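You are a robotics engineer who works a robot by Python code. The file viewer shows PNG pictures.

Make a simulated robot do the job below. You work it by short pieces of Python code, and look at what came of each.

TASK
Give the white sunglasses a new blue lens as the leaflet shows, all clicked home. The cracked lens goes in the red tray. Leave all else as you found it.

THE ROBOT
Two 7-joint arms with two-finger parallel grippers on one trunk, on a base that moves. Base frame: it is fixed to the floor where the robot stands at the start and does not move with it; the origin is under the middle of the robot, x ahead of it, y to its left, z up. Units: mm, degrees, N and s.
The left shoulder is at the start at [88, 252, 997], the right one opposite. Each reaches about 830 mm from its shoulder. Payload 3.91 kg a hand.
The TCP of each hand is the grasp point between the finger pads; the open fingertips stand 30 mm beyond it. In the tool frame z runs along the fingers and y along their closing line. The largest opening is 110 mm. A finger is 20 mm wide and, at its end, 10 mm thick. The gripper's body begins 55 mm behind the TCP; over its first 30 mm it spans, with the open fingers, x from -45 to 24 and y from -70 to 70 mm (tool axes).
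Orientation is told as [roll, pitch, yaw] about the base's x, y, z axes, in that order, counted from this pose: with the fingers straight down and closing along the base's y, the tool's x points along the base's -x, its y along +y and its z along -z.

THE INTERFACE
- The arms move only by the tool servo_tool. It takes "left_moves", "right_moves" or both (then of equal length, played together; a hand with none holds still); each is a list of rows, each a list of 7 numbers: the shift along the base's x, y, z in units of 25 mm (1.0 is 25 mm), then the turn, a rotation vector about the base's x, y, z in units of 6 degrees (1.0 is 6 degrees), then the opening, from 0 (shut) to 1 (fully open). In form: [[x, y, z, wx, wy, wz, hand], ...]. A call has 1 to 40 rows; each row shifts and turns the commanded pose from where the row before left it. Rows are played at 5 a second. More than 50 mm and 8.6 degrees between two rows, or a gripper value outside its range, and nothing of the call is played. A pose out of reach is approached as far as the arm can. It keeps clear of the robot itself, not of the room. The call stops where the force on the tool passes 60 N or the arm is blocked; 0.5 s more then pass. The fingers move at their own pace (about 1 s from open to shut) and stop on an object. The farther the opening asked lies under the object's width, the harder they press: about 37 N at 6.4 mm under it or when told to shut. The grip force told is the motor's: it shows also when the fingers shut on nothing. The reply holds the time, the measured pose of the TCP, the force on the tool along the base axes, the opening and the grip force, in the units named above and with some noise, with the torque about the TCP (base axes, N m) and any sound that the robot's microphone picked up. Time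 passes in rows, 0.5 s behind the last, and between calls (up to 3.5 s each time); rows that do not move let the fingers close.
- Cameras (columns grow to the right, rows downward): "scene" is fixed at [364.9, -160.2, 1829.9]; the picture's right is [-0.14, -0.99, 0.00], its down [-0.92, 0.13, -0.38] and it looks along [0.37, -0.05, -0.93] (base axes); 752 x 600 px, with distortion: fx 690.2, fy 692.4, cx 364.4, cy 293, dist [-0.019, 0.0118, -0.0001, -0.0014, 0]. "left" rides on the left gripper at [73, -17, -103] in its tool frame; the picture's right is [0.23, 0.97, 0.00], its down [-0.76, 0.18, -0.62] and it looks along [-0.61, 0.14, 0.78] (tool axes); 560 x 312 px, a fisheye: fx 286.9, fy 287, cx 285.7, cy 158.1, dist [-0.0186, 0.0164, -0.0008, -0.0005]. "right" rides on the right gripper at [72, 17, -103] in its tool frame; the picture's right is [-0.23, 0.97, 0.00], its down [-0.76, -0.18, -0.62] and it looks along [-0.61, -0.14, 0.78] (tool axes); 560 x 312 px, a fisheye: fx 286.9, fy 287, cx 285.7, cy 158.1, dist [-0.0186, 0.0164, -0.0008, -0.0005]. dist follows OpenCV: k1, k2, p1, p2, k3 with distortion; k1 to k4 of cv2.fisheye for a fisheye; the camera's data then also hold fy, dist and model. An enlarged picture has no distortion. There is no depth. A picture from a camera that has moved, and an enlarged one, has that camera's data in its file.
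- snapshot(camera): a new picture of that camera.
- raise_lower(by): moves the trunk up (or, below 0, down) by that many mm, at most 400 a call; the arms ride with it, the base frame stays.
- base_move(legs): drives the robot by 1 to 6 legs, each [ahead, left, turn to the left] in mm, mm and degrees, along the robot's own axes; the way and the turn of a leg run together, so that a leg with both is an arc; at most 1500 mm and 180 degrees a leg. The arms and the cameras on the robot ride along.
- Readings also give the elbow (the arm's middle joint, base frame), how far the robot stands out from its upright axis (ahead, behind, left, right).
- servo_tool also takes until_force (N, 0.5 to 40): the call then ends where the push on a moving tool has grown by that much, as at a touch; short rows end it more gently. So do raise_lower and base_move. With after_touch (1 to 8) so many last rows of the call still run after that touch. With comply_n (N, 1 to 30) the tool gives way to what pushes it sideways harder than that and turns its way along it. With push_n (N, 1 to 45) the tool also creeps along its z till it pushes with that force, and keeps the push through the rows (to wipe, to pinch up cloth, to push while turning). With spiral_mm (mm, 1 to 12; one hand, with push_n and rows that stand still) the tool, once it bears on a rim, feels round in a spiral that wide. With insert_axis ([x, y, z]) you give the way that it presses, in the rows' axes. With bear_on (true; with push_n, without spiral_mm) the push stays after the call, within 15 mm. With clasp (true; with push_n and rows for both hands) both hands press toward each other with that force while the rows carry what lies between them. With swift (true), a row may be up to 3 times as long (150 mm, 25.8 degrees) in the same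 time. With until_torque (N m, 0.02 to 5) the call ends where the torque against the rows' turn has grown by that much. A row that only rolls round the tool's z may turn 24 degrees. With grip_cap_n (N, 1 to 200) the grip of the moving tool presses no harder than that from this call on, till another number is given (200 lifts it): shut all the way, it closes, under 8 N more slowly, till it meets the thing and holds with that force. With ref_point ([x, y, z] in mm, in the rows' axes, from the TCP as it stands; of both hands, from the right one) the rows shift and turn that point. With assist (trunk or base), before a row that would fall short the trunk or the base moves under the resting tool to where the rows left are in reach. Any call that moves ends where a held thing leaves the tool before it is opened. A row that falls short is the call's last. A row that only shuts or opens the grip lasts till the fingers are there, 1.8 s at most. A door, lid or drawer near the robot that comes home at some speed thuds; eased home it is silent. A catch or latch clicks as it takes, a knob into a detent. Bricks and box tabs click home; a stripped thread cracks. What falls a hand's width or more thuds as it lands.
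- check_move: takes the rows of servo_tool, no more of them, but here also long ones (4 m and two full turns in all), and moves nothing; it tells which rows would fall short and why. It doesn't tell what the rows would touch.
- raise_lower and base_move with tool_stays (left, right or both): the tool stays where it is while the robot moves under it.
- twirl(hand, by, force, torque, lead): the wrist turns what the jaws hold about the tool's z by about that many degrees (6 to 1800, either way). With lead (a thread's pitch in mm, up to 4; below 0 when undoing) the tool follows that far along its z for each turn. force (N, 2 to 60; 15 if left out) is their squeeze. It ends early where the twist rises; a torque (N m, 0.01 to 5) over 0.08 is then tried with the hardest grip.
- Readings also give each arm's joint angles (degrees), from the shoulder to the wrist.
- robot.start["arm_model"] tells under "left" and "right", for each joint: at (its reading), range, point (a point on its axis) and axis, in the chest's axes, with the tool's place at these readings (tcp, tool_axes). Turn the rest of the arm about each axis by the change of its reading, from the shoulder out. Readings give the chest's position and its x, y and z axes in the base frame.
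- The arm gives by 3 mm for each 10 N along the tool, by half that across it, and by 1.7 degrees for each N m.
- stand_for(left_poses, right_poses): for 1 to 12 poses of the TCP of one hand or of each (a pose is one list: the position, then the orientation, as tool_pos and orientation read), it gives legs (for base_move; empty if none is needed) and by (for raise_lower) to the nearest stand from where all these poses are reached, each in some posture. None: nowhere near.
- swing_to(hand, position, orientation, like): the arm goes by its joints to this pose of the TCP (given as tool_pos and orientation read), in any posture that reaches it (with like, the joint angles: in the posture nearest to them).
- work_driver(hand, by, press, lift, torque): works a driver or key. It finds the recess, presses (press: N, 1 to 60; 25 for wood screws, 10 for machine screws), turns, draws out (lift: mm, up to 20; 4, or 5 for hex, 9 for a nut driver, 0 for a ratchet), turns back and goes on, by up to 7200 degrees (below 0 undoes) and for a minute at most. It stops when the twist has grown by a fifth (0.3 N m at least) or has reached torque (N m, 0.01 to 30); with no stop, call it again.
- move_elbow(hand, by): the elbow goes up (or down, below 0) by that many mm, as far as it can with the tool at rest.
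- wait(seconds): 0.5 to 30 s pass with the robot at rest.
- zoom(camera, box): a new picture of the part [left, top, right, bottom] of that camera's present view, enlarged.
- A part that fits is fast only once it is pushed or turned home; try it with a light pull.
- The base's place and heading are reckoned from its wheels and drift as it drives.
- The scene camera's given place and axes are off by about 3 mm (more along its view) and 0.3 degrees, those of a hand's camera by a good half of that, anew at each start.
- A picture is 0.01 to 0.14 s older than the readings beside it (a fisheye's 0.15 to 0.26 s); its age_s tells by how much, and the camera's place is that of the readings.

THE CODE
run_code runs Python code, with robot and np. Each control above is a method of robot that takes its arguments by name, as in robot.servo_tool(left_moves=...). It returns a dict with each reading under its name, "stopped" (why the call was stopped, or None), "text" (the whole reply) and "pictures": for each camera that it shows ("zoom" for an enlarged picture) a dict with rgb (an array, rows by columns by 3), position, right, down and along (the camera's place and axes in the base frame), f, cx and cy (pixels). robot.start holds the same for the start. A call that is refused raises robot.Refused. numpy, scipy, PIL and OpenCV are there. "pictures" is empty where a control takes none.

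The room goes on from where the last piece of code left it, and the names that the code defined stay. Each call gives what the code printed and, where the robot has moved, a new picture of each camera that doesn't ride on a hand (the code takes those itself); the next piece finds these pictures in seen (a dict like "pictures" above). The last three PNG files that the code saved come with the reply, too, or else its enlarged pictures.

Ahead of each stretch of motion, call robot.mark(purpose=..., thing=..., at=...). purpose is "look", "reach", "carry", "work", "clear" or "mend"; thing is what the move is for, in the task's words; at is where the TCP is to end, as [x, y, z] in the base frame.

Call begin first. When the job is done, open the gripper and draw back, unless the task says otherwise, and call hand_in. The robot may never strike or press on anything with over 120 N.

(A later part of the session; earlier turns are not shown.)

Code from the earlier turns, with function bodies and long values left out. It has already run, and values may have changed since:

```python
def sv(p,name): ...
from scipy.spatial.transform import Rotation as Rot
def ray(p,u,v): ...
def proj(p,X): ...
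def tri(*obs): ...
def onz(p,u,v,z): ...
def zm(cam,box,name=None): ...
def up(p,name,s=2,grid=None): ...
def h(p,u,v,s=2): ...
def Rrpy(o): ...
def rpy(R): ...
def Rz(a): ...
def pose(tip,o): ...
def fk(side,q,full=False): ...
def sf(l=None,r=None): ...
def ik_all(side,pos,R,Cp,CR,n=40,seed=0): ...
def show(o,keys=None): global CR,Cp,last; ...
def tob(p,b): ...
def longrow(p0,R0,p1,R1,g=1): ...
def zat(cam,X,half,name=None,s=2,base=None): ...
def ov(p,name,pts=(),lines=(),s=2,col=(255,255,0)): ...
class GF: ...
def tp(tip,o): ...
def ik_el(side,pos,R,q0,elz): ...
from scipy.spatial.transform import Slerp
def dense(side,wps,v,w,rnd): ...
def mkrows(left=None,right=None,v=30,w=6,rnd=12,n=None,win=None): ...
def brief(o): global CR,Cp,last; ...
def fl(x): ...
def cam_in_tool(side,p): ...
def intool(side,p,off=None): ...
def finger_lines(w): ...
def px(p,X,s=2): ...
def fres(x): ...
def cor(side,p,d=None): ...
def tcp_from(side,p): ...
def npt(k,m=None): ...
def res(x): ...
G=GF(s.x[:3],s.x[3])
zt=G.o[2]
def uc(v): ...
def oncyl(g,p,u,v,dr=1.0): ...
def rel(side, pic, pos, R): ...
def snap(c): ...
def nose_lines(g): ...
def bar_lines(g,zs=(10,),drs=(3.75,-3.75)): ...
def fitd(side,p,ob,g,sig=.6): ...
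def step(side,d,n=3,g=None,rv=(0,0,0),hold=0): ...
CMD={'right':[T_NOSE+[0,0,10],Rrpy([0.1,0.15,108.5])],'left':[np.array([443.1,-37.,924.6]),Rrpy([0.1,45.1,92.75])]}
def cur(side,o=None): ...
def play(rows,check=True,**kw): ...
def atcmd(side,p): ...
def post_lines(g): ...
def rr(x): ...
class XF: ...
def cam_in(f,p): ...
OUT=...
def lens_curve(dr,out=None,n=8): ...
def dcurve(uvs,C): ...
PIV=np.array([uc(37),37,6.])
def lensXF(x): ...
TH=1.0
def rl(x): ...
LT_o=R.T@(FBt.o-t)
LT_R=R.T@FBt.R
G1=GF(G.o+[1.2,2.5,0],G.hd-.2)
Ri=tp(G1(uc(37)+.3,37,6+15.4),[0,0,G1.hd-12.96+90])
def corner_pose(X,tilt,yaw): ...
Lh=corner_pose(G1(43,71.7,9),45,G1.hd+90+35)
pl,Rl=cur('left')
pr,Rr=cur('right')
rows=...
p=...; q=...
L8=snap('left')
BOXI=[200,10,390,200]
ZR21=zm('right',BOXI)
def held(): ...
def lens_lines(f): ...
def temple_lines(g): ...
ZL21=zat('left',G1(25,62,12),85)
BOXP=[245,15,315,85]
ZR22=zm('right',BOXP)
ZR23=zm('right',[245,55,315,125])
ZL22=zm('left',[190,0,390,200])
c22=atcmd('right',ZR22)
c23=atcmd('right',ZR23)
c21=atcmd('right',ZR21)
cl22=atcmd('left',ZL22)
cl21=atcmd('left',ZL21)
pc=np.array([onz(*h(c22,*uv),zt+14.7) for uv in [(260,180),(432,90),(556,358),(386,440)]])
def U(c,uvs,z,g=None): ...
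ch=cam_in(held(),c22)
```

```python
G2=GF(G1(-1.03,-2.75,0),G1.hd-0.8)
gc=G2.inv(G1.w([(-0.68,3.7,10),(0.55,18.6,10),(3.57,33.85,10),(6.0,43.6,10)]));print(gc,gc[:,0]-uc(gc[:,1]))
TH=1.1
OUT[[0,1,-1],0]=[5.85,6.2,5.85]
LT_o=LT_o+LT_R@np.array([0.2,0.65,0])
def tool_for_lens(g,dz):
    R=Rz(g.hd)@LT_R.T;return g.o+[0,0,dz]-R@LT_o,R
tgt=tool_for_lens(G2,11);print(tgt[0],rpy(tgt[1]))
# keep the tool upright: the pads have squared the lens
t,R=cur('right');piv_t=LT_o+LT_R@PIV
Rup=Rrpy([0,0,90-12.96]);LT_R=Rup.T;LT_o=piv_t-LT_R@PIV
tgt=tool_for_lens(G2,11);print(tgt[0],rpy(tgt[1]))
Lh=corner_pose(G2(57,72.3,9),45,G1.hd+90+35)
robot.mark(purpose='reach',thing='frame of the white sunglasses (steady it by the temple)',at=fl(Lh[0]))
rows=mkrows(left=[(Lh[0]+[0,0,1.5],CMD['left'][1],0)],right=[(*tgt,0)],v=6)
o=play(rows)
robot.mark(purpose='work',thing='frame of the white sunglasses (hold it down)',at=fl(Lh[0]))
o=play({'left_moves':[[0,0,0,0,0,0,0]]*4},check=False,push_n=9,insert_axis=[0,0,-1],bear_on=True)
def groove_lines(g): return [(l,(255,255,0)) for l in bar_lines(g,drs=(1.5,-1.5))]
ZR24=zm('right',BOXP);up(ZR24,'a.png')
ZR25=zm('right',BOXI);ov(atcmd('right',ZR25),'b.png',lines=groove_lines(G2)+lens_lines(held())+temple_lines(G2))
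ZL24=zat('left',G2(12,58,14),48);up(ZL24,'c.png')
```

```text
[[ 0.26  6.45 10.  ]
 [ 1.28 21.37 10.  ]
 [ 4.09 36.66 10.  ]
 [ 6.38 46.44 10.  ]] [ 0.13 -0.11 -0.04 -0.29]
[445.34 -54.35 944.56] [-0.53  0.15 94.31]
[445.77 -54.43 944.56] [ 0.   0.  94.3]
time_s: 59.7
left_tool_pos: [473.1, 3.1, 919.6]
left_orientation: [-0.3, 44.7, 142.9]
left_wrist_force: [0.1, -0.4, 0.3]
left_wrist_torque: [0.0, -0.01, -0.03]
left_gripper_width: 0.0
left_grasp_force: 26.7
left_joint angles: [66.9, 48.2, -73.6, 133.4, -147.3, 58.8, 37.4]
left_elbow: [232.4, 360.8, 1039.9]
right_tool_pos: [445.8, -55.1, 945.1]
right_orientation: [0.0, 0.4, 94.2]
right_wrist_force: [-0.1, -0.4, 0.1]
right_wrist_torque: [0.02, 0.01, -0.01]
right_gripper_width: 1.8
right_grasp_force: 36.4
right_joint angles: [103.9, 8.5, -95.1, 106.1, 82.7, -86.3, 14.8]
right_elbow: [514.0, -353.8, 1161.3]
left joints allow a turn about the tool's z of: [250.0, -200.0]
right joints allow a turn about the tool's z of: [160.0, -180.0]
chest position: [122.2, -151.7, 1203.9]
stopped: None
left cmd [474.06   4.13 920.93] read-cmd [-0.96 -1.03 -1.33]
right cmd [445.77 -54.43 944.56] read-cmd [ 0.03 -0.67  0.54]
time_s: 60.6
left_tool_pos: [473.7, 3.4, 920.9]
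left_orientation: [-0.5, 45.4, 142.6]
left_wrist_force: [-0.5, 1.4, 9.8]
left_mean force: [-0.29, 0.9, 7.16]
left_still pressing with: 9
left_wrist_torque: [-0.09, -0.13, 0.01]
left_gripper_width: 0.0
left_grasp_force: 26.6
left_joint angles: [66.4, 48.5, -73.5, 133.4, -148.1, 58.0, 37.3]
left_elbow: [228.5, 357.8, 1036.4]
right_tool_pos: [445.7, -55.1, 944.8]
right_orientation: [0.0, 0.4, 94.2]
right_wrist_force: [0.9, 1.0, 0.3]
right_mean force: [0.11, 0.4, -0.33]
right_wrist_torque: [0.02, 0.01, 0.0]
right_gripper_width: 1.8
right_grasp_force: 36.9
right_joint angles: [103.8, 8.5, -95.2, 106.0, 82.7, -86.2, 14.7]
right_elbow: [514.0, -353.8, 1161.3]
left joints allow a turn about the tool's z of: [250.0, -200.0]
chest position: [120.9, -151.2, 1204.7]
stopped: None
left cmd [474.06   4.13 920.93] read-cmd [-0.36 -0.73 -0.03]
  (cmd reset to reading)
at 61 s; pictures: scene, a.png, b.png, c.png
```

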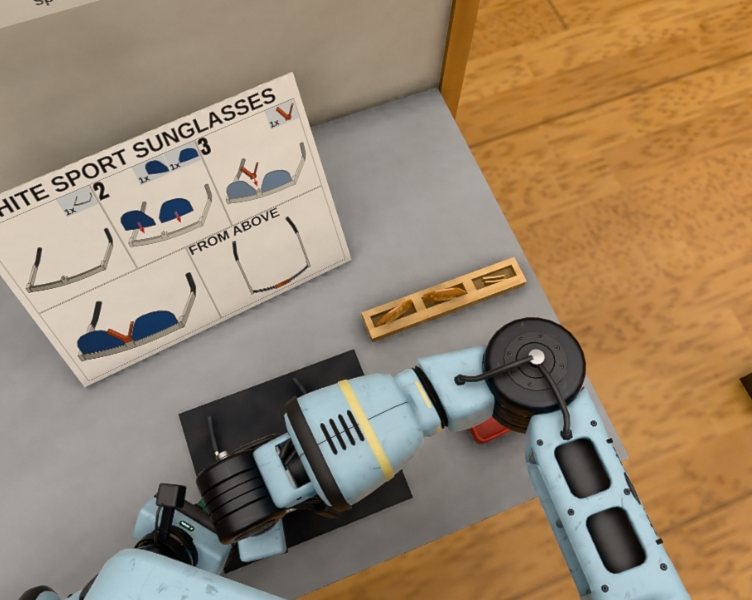

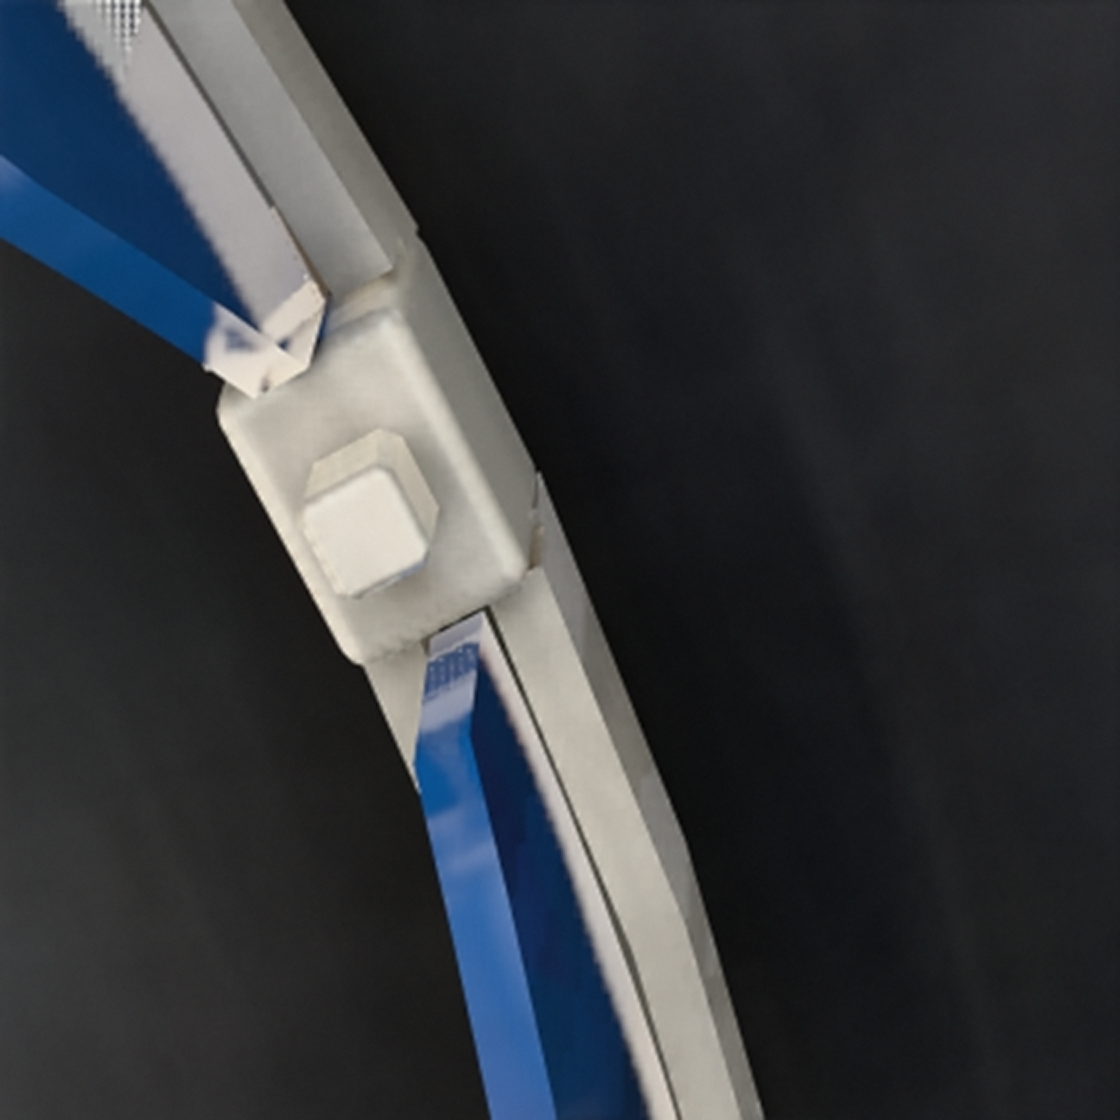

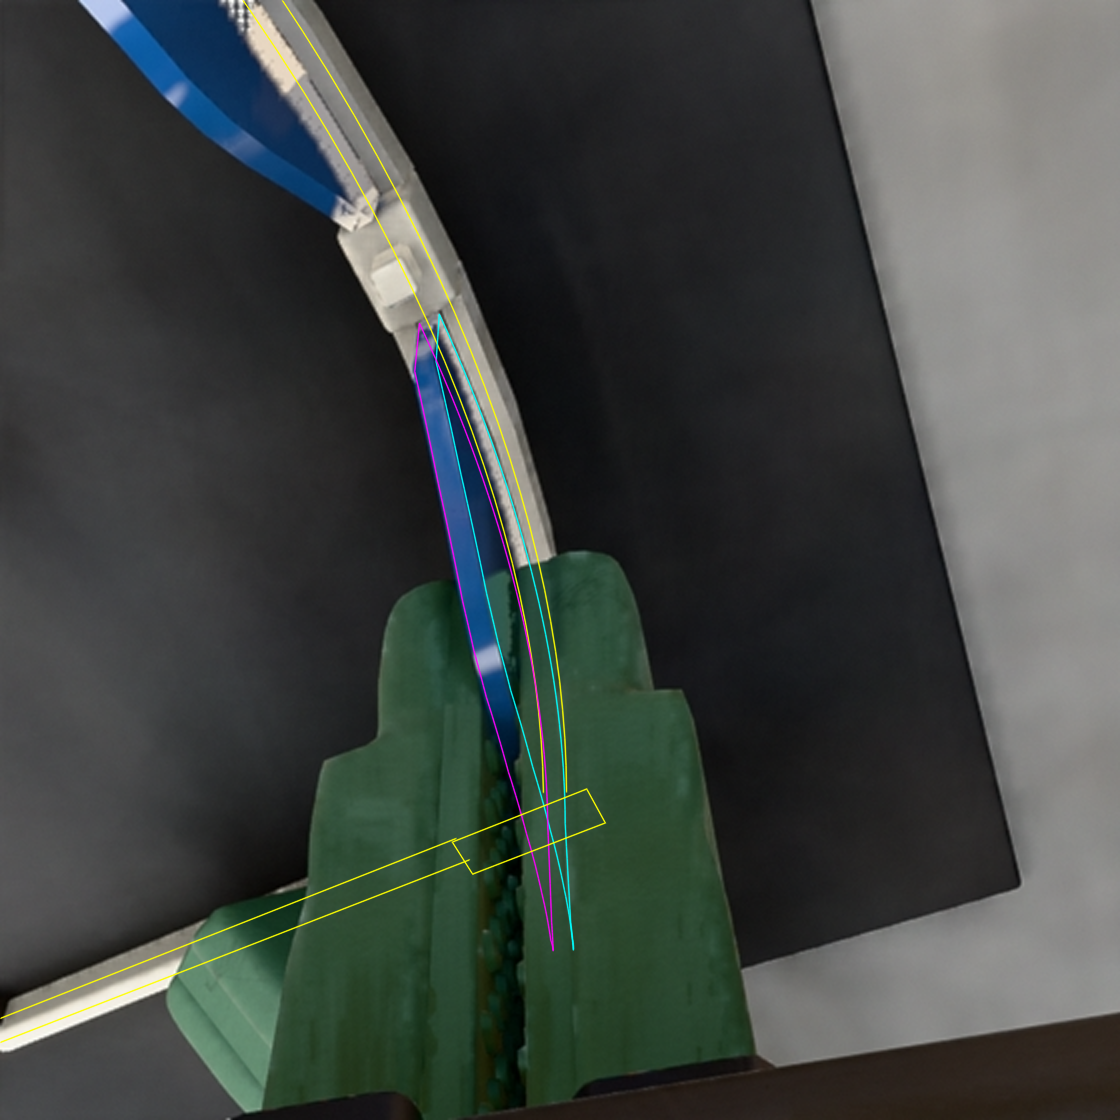

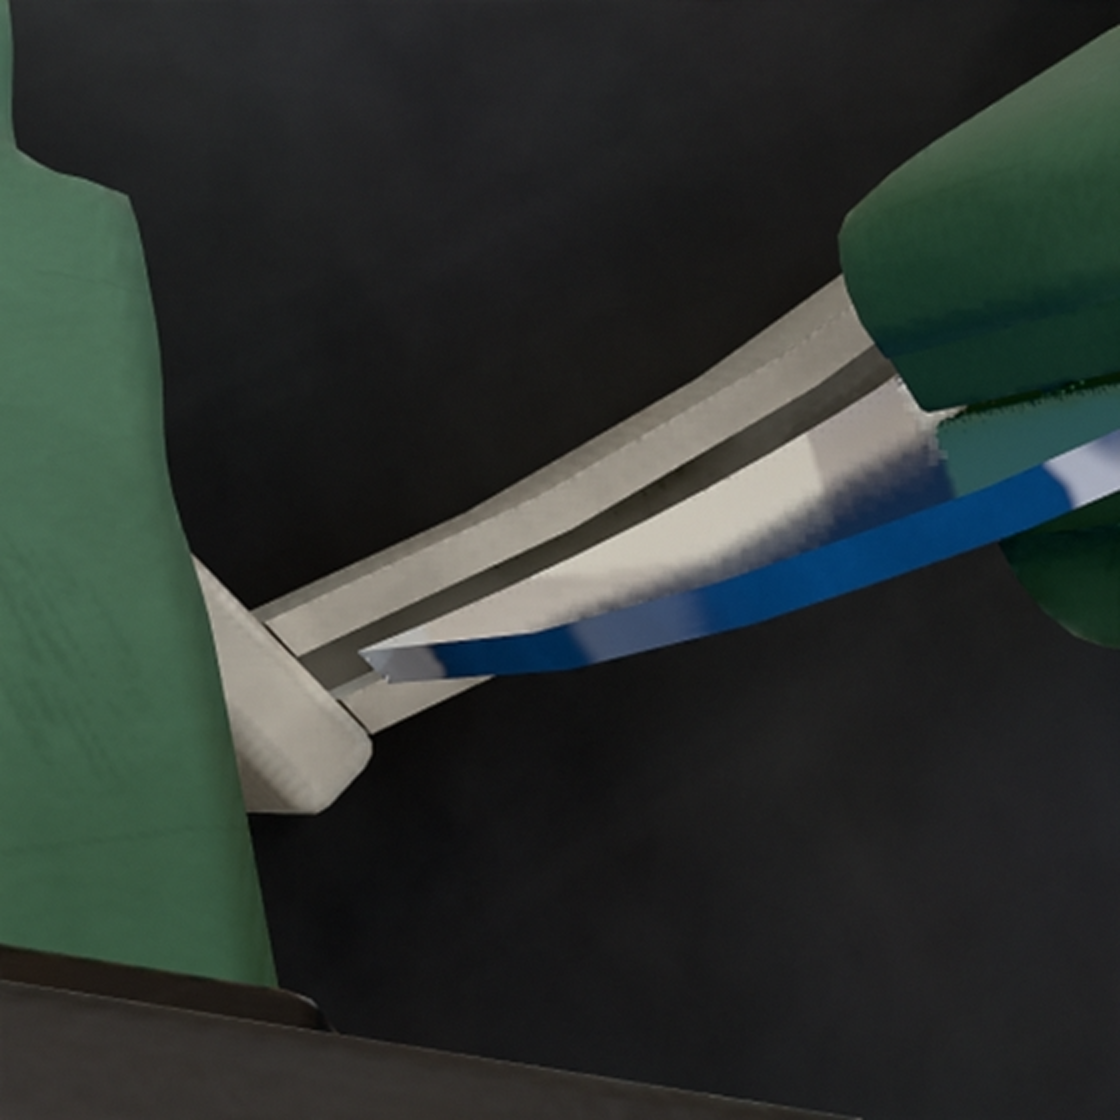

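```python
c24=atcmd('right',ZR24);cl24=cor('left',ZL24)
pc=U(c24,[(213,412),(392,303),(530,577),(352,668)],14.7,G2);print('post',pc,pc.mean(0))
print('groove front',U(c24,[(490,605),(632,950),(680,1118)],10,G2),' before',U(c22,[(514,383),(648,727)],10,G2))
print('outer front',U(c24,[(542,567),(688,925)],10,G2),' before',U(c22,[(567,346),(697,703)],10,G2))
gb=U(cl24,[(299,656),(577,528),(811,391),(878,345)],10,G2);print('L groove back',gb,gb[:,0]-uc(gb[:,1]));print('L groove front',U(cl24,[(330,692)],10,G2),'hinge inner',U(cl24,[(250,611),(371,738)],10,G2))
for z in (15,16,17,18):
    a=U(c24,[(430,640),(483,611)],z,G2);b=U(cl24,[(358,652),(382,677),(540,572),(808,433),(897,377)],z,G2)
    print(z,'near end',a.mean(0),'far',b[:2].ravel(),'back edge',b[:,0]-uc(b[:,1]),b[2:,1])
print(rpy(tcp_from('right',ZR24)[1]))
```

```text
post [[ 5.05 -4.4  14.7 ]
 [-2.72 -4.8  14.7 ]
 [-2.84  6.06 14.7 ]
 [ 4.9   6.08 14.7 ]] [ 1.1   0.74 14.7 ]
groove front [[-0.19  7.51 10.  ]
 [ 0.94 22.54 10.  ]
 [ 2.35 30.11 10.  ]]  before [[-1.21  6.49 10.  ]
 [-0.26 21.49 10.  ]]
outer front [[-2.69  7.12 10.  ]
 [-1.63 22.6  10.  ]]  before [[-3.8   6.13 10.  ]
 [-2.6  21.46 10.  ]]
L groove back [[16.79 69.05 10.  ]
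 [10.76 53.34 10.  ]
 [ 6.58 38.46 10.  ]
 [ 5.6  33.83 10.  ]] [1.64 1.9  2.03 2.09]
L groove front [[14.33 69.2  10.  ]] hinge inner [[20.24 69.26 10.  ]
 [11.14 69.34 10.  ]]
15 near end [ 0.47  6.35 15.  ] far [15.85 68.13 15.   14.1  68.14 15.  ] back edge [ 1.13 -0.62  1.24  1.02  1.  ] [58.33 42.63 36.89]
16 near end [ 0.29  6.09 16.  ] far [16.08 68.43 16.   14.35 68.44 16.  ] back edge [ 1.22 -0.52  1.35  1.19  1.19] [58.7  43.1  37.41]
17 near end [ 0.11  5.84 17.  ] far [16.31 68.73 17.   14.59 68.74 17.  ] back edge [ 1.31 -0.41  1.47  1.35  1.37] [59.07 43.58 37.92]
18 near end [-0.07  5.58 18.  ] far [16.54 69.03 18.   14.83 69.04 18.  ] back edge [ 1.4  -0.31  1.59  1.52  1.55] [59.43 44.06 38.44]
[ 0.11  0.31 94.17]
at 61 s; pictures: none, as the robot has not moved
```

```python
def fine(d_g,rv=(0,0,0),n=2,ref=45.4,g=G2):
    d=Rz(g.hd)@np.array(d_g,float);rv=np.array(rv,float)
    d=d-np.cross(np.radians(rv),[0,0,-ref])
    return step('right',d,n,rv=rv)
robot.mark(purpose='work',thing='new blue lens (set it in the groove and press it home)',at=fl(tool_for_lens(G2,0)[0]))
rv=np.array([0,0,.74])-0.3*(Rz(94.2)@[0,1,0])
o=play(fine([.5,.45,-1],rv),until_force=4)
ZR26=zm('right',BOXP);up(ZR26,'a.png')
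BOXH=[300,140,370,210]
ZL26=zat('left',G2(13,62,14),35);up(ZL26,'b.png')
print(rpy(tcp_from('right',ZR26)[1]))
```

```text
time_s: 61.4
left_tool_pos: [473.7, 3.4, 921.0]
left_orientation: [-0.5, 45.3, 142.6]
left_wrist_force: [0.3, 0.5, 8.4]
left_still pressing with: 9
left_wrist_torque: [-0.05, -0.09, -0.04]
left_gripper_width: 0.0
left_grasp_force: 26.3
left_joint angles: [66.4, 48.5, -73.5, 133.4, -148.0, 58.1, 37.3]
left_elbow: [228.5, 357.8, 1036.4]
right_tool_pos: [447.1, -53.7, 942.7]
right_orientation: [-0.1, -0.1, 95.2]
right_wrist_force: [0.3, 0.4, 0.4]
right_wrist_torque: [0.0, -0.02, -0.01]
right_gripper_width: 1.8
right_grasp_force: 37.2
right_joint angles: [103.7, 8.7, -95.2, 106.2, 82.3, -85.8, 13.7]
right_elbow: [518.5, -351.0, 1159.7]
right joints allow a turn about the tool's z of: [160.0, -180.0]
chest position: [121.0, -151.1, 1204.6]
stopped: None
right cmd [446.13 -54.09 943.56] read-cmd [ 0.97  0.39 -0.86]
[-0.07 -0.16 95.1 ]
at 61 s; pictures: scene, a.png, b.png
```

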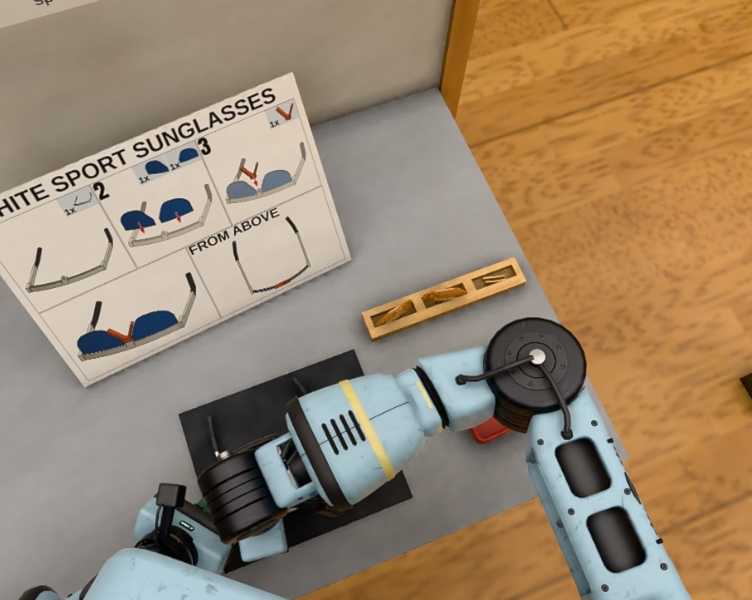

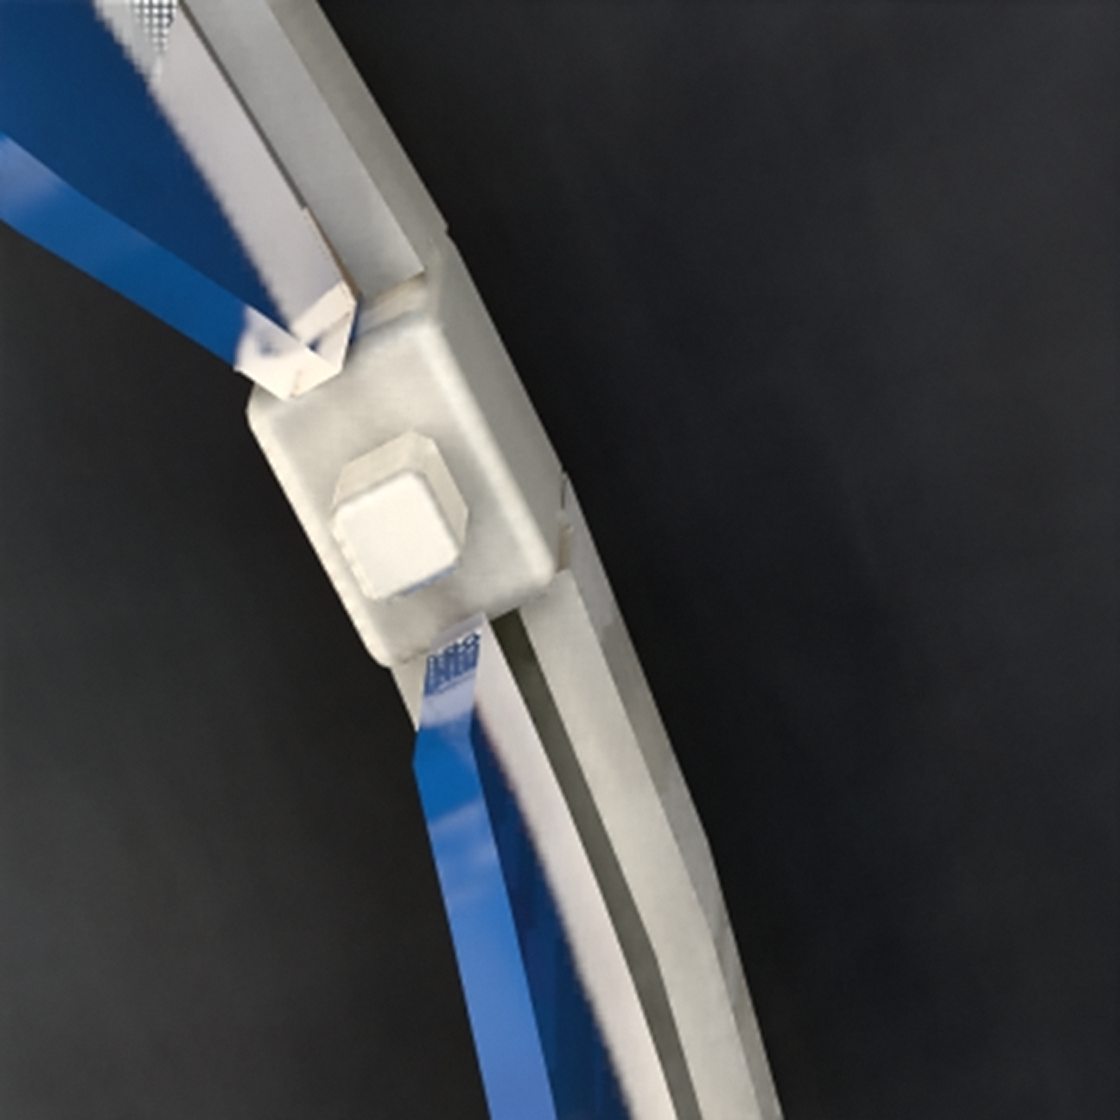

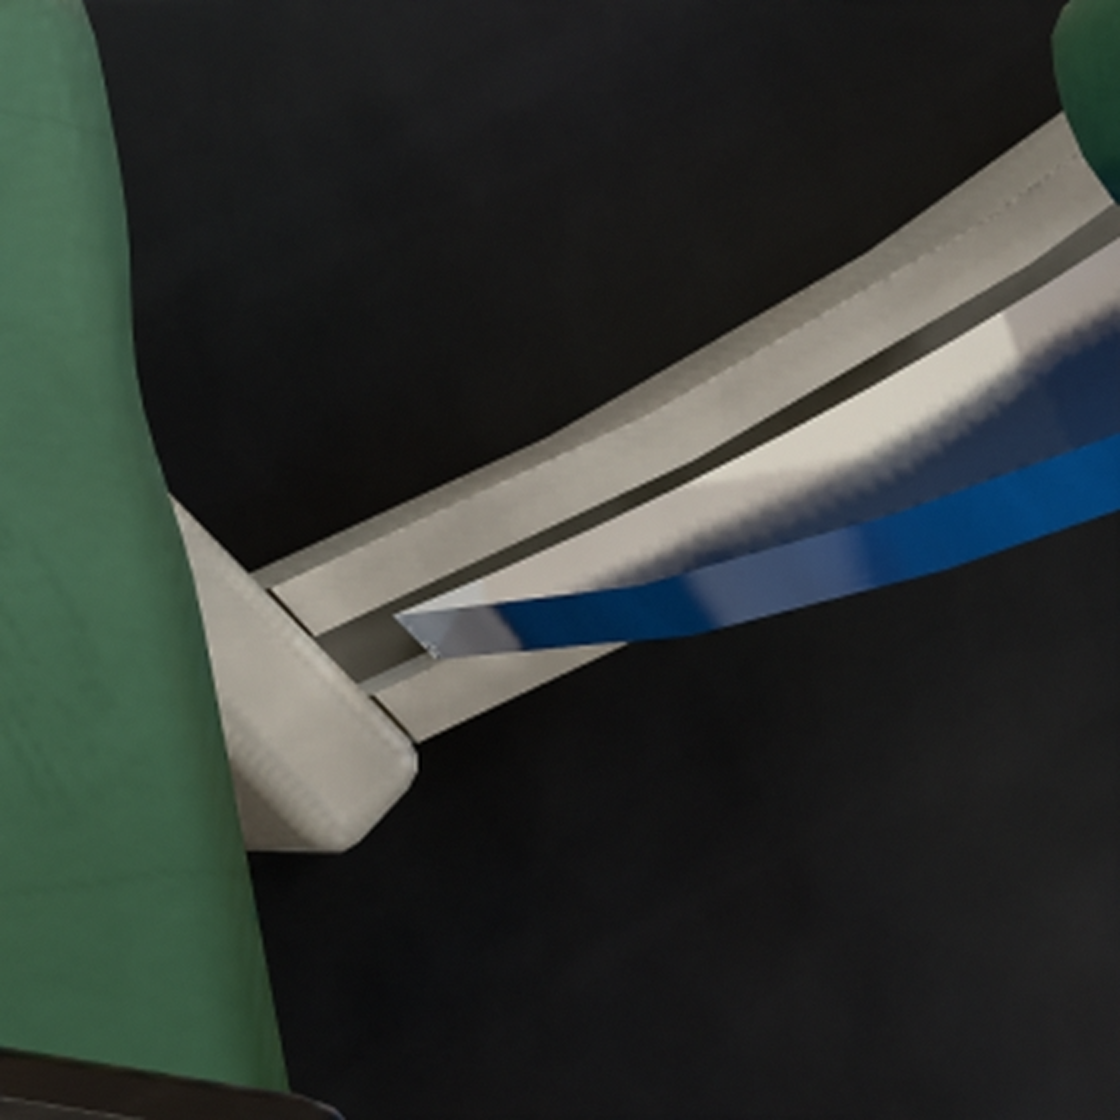

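```python
c26=atcmd('right',ZR26);cl26=cor('left',ZL26)
pc=U(c26,[(243,412),(427,306),(560,582),(382,671)],14.7,G2);print('post',pc,pc.mean(0))
print('groove front',U(c26,[(520,608),(657,960),(699,1118)],10,G2))
gb=U(cl26,[(316,637),(693,462),(1018,270),(1115,203)],10,G2);print('L groove back',gb,gb[:,0]-uc(gb[:,1]));print('L groove front',U(cl26,[(373,695),(355,686)],10,G2),'hinge inner',U(cl26,[(250,575),(417,745)],10,G2))
for z in (13,14,15,16):
    a=U(c26,[(430,640),(483,611)],z,G2);b=U(cl26,[(392,615),(428,653),(693,480),(1003,312),(1118,243)],z,G2)
    print(z,'near end rel',a.mean(0)-pc.mean(0),'far',b[:2].ravel(),'back edge',b[:,0]-uc(b[:,1]),b[2:,1])
```

```text
post [[ 4.83 -3.68 14.7 ]
 [-2.98 -4.02 14.7 ]
 [-3.08  6.78 14.7 ]
 [ 4.57  6.84 14.7 ]] [ 0.83  1.48 14.7 ]
groove front [[-0.52  8.24 10.  ]
 [ 0.68 23.43 10.  ]
 [ 2.01 30.49 10.  ]]
L groove back [[16.77 69.1  10.  ]
 [10.88 53.61 10.  ]
 [ 6.72 38.58 10.  ]
 [ 5.71 33.7  10.  ]] [1.6  1.93 2.14 2.23]
L groove front [[13.7  69.08 10.  ]
 [14.43 69.33 10.  ]] hinge inner [[20.18 69.27 10.  ]
 [11.2  69.2  10.  ]]
13 near end rel [ 0.67  5.51 -1.7 ] far [15.94 67.29 13.   14.   67.31 13.  ] back edge [ 1.59 -0.36  1.66  1.55  1.4 ] [55.26 41.66 36.31]
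14 near end rel [ 0.49  5.24 -0.7 ] far [16.16 67.59 14.   14.24 67.61 14.  ] back edge [ 1.69 -0.25  1.78  1.72  1.58] [55.64 42.13 36.82]
15 near end rel [0.32 4.98 0.3 ] far [16.39 67.89 15.   14.48 67.91 15.  ] back edge [ 1.78 -0.14  1.91  1.88  1.76] [56.02 42.61 37.33]
16 near end rel [0.14 4.72 1.3 ] far [16.62 68.19 16.   14.72 68.21 16.  ] back edge [ 1.87 -0.04  2.03  2.04  1.94] [56.4  43.08 37.84]
at 61 s; pictures: none, as the robot has not moved
```

```python
rows=fine([-.25,.85,0],n=1);rows['right_moves']+=fine([0,0,-3.3],n=3)['right_moves']
o=play(rows,until_force=3)
ZR27=zm('right',BOXP);up(ZR27,'a.png')
ZL27=zat('left',G2(13,62,14),35);up(ZL27,'b.png')
```

```text
time_s: 62.4
left_tool_pos: [473.7, 3.4, 921.0]
left_orientation: [-0.5, 45.3, 142.6]
left_wrist_force: [-0.2, 1.0, 7.6]
left_still pressing with: 9
left_wrist_torque: [-0.1, -0.08, 0.02]
left_gripper_width: 0.0
left_grasp_force: 26.4
left_joint angles: [66.5, 48.5, -73.5, 133.4, -148.0, 58.1, 37.3]
left_elbow: [228.5, 357.8, 1036.4]
right_tool_pos: [445.0, -53.5, 940.7]
right_orientation: [-0.2, -0.1, 95.2]
right_wrist_force: [0.0, -0.4, 1.2]
right_wrist_torque: [0.01, 0.01, 0.01]
right_gripper_width: 1.8
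right_grasp_force: 37.5
right_joint angles: [103.5, 8.6, -95.4, 106.1, 82.0, -85.7, 13.8]
right_elbow: [515.8, -352.3, 1160.6]
right joints allow a turn about the tool's z of: [170.0, -180.0]
chest position: [121.1, -151.2, 1204.6]
stopped: None
right cmd [445.64 -53.35 940.26] read-cmd [-0.64 -0.15  0.44]
at 62 s; pictures: scene, a.png, b.png
```

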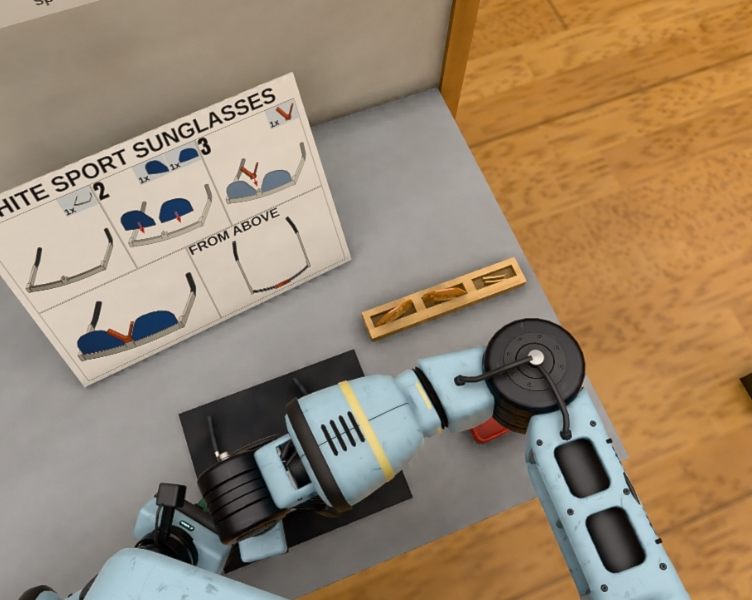

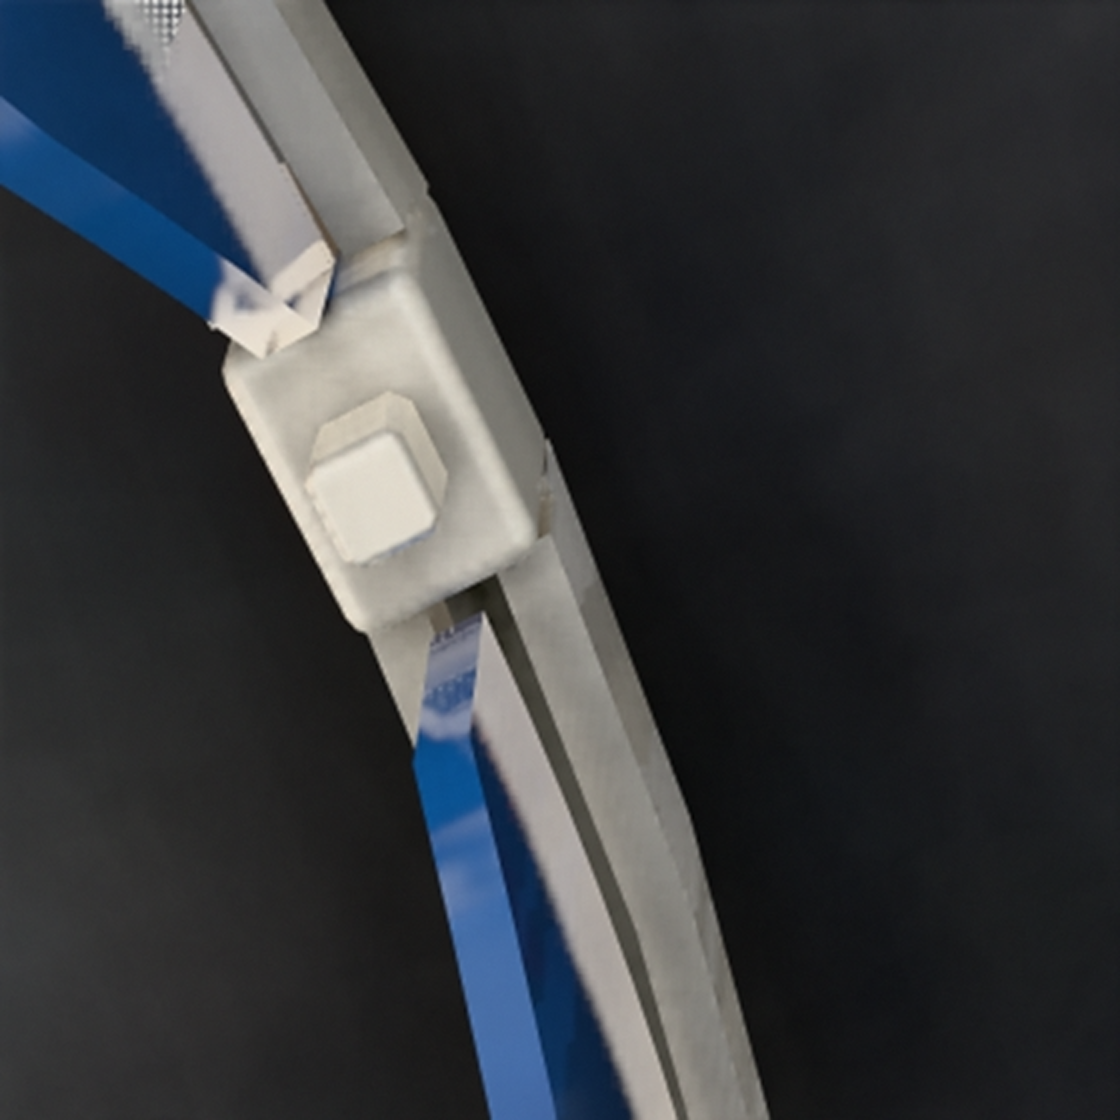

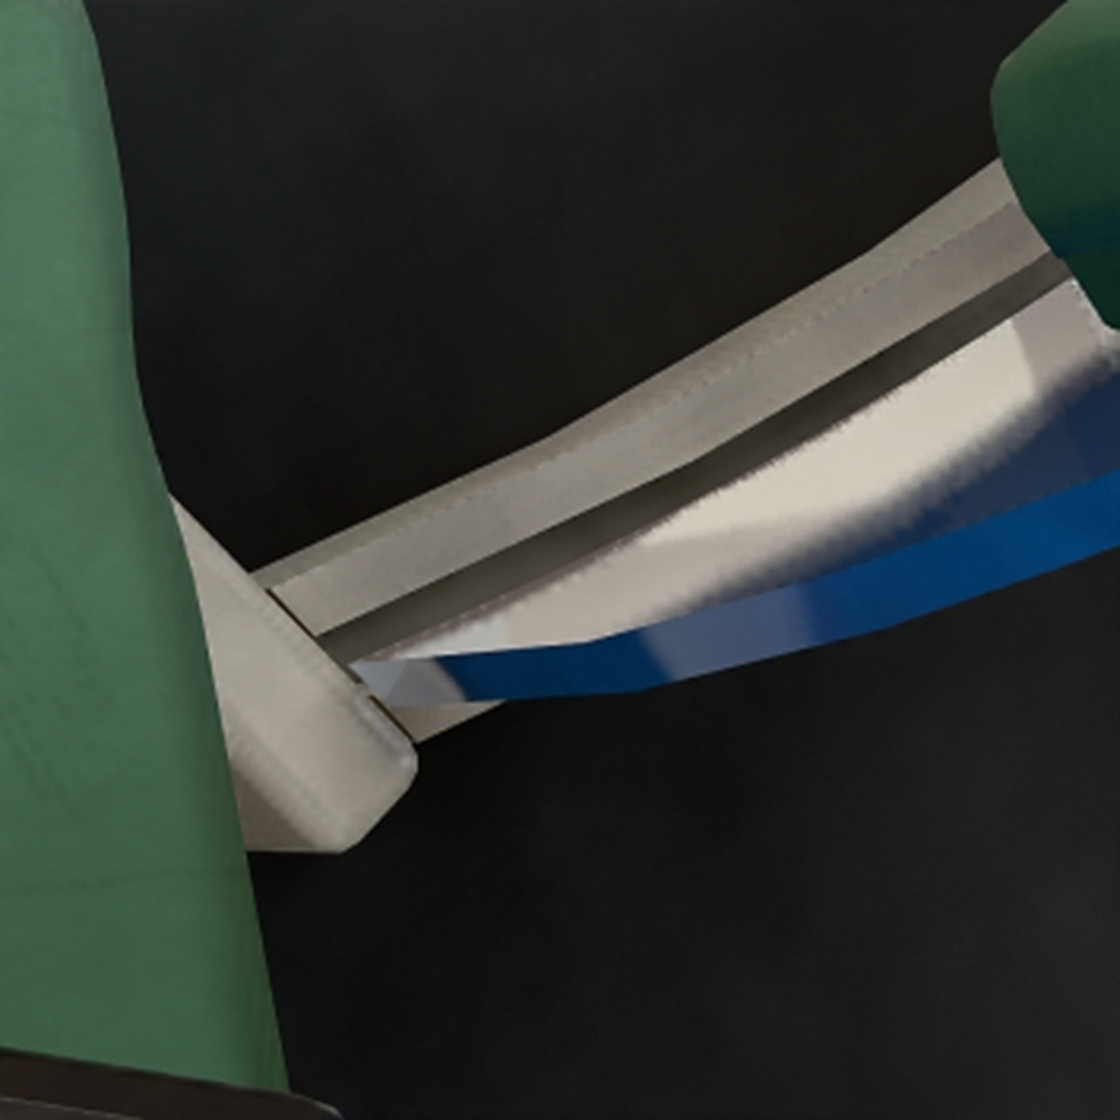

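```python
c27=atcmd('right',ZR27);cl27=cor('left',ZL26)
pc=U(c27,[(218,371),(404,265),(540,545),(358,637)],14.7,G2);print('post',pc,pc.mean(0))
print('groove front',U(c27,[(497,574),(637,930),(687,1118)],10,G2)-pc.mean(0),'back',U(c27,[(428,609)],10,G2)-pc.mean(0))
print('hinge top inner edge',U(cl27,[(250,575),(417,745)],11,G2))
for z in (9.5,10,11,12):
    a=U(c27,[(430,640),(483,611)],z,G2);b=U(cl27,[(330,672),(350,664),(520,590),(690,505),(1012,320),(1075,277)],z,G2)
    print(z,'near end rel',a.mean(0)-pc.mean(0),'far',b[:2].ravel(),'back edge',b[:,0]-uc(b[:,1]),b[2:,1])
ZL28=zat('left',G2(15,68,11),13);up(ZL28,'b.png')
```

```text
post [[ 4.04 -5.08 14.7 ]
 [-3.61 -5.35 14.7 ]
 [-3.74  5.25 14.7 ]
 [ 3.88  5.32 14.7 ]] [ 0.14  0.03 14.7 ]
groove front [[-1.22  6.67 -4.7 ]
 [-0.08 21.57 -4.7 ]
 [ 1.48 29.74 -4.7 ]] back [[ 1.76  6.71 -4.7 ]]
hinge top inner edge [[20.37 69.55 11.  ]
 [11.45 69.48 11.  ]]
9.5 near end rel [ 1.15  7.86 -5.2 ] far [15.36 69.51  9.5  15.02 68.74  9.5 ] back edge [0.01 0.02 0.18 0.37 0.5  0.58] [61.93 54.7  39.96 36.81]
10 near end rel [ 1.06  7.73 -4.7 ] far [15.48 69.65 10.   15.14 68.88 10.  ] back edge [0.05 0.07 0.24 0.44 0.59 0.67] [62.1  54.89 40.2  37.06]
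11 near end rel [ 0.88  7.46 -3.7 ] far [15.7  69.93 11.   15.36 69.16 11.  ] back edge [0.15 0.17 0.35 0.57 0.76 0.85] [62.43 55.27 40.67 37.56]
12 near end rel [ 0.7  7.2 -2.7] far [15.93 70.21 12.   15.59 69.45 12.  ] back edge [0.25 0.26 0.46 0.7  0.93 1.03] [62.76 55.65 41.14 38.05]
at 62 s; pictures: b.png
```

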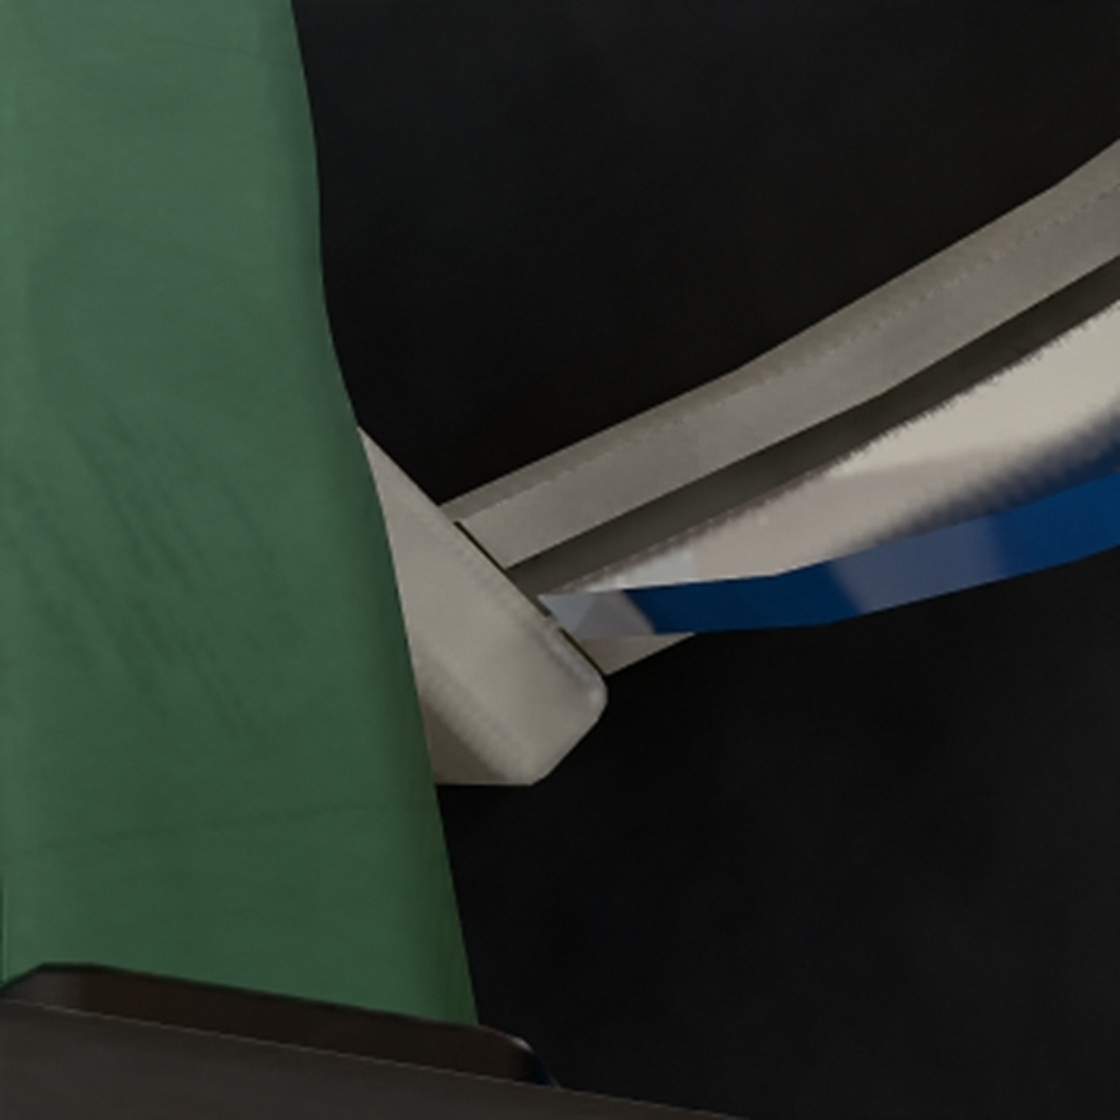

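```python
o=robot.wait(seconds=.5);print({k:v for k,v in o.items() if 'force' in k or 'torque' in k or 'tool_pos' in k or 'orient' in k})
ZR29=zm('right',BOXP);up(ZR29,'a.png')
ZL29=zat('left',G2(13,62,14),35);up(ZL29,'b.png');print(ZL29['cx'],ZL29['cy'],ZL26['cx'],ZL26['cy'])
```

```text
{'left_tool_pos': [473.7, 3.4, 921.0], 'left_orientation': [-0.5, 45.3, 142.6], 'left_wrist_force': [-0.9, 0.9, 8.6], 'left_mean force': [0.18, -0.1, 8.45], 'left_wrist_torque': [-0.06, -0.09, -0.02], 'left_grasp_force': 25.9, 'right_tool_pos': [445.0, -53.5, 940.8], 'right_orientation': [-0.2, -0.1, 95.2], 'right_wrist_force': [0.2, -0.1, 0.7], 'right_mean force': [0.23, -0.25, -0.02], 'right_wrist_torque': [0.0, -0.02, 0.03], 'right_grasp_force': 37.0}
-232.3 187.7 -232.3 187.7
at 63 s; pictures: scene, a.png, b.png
```

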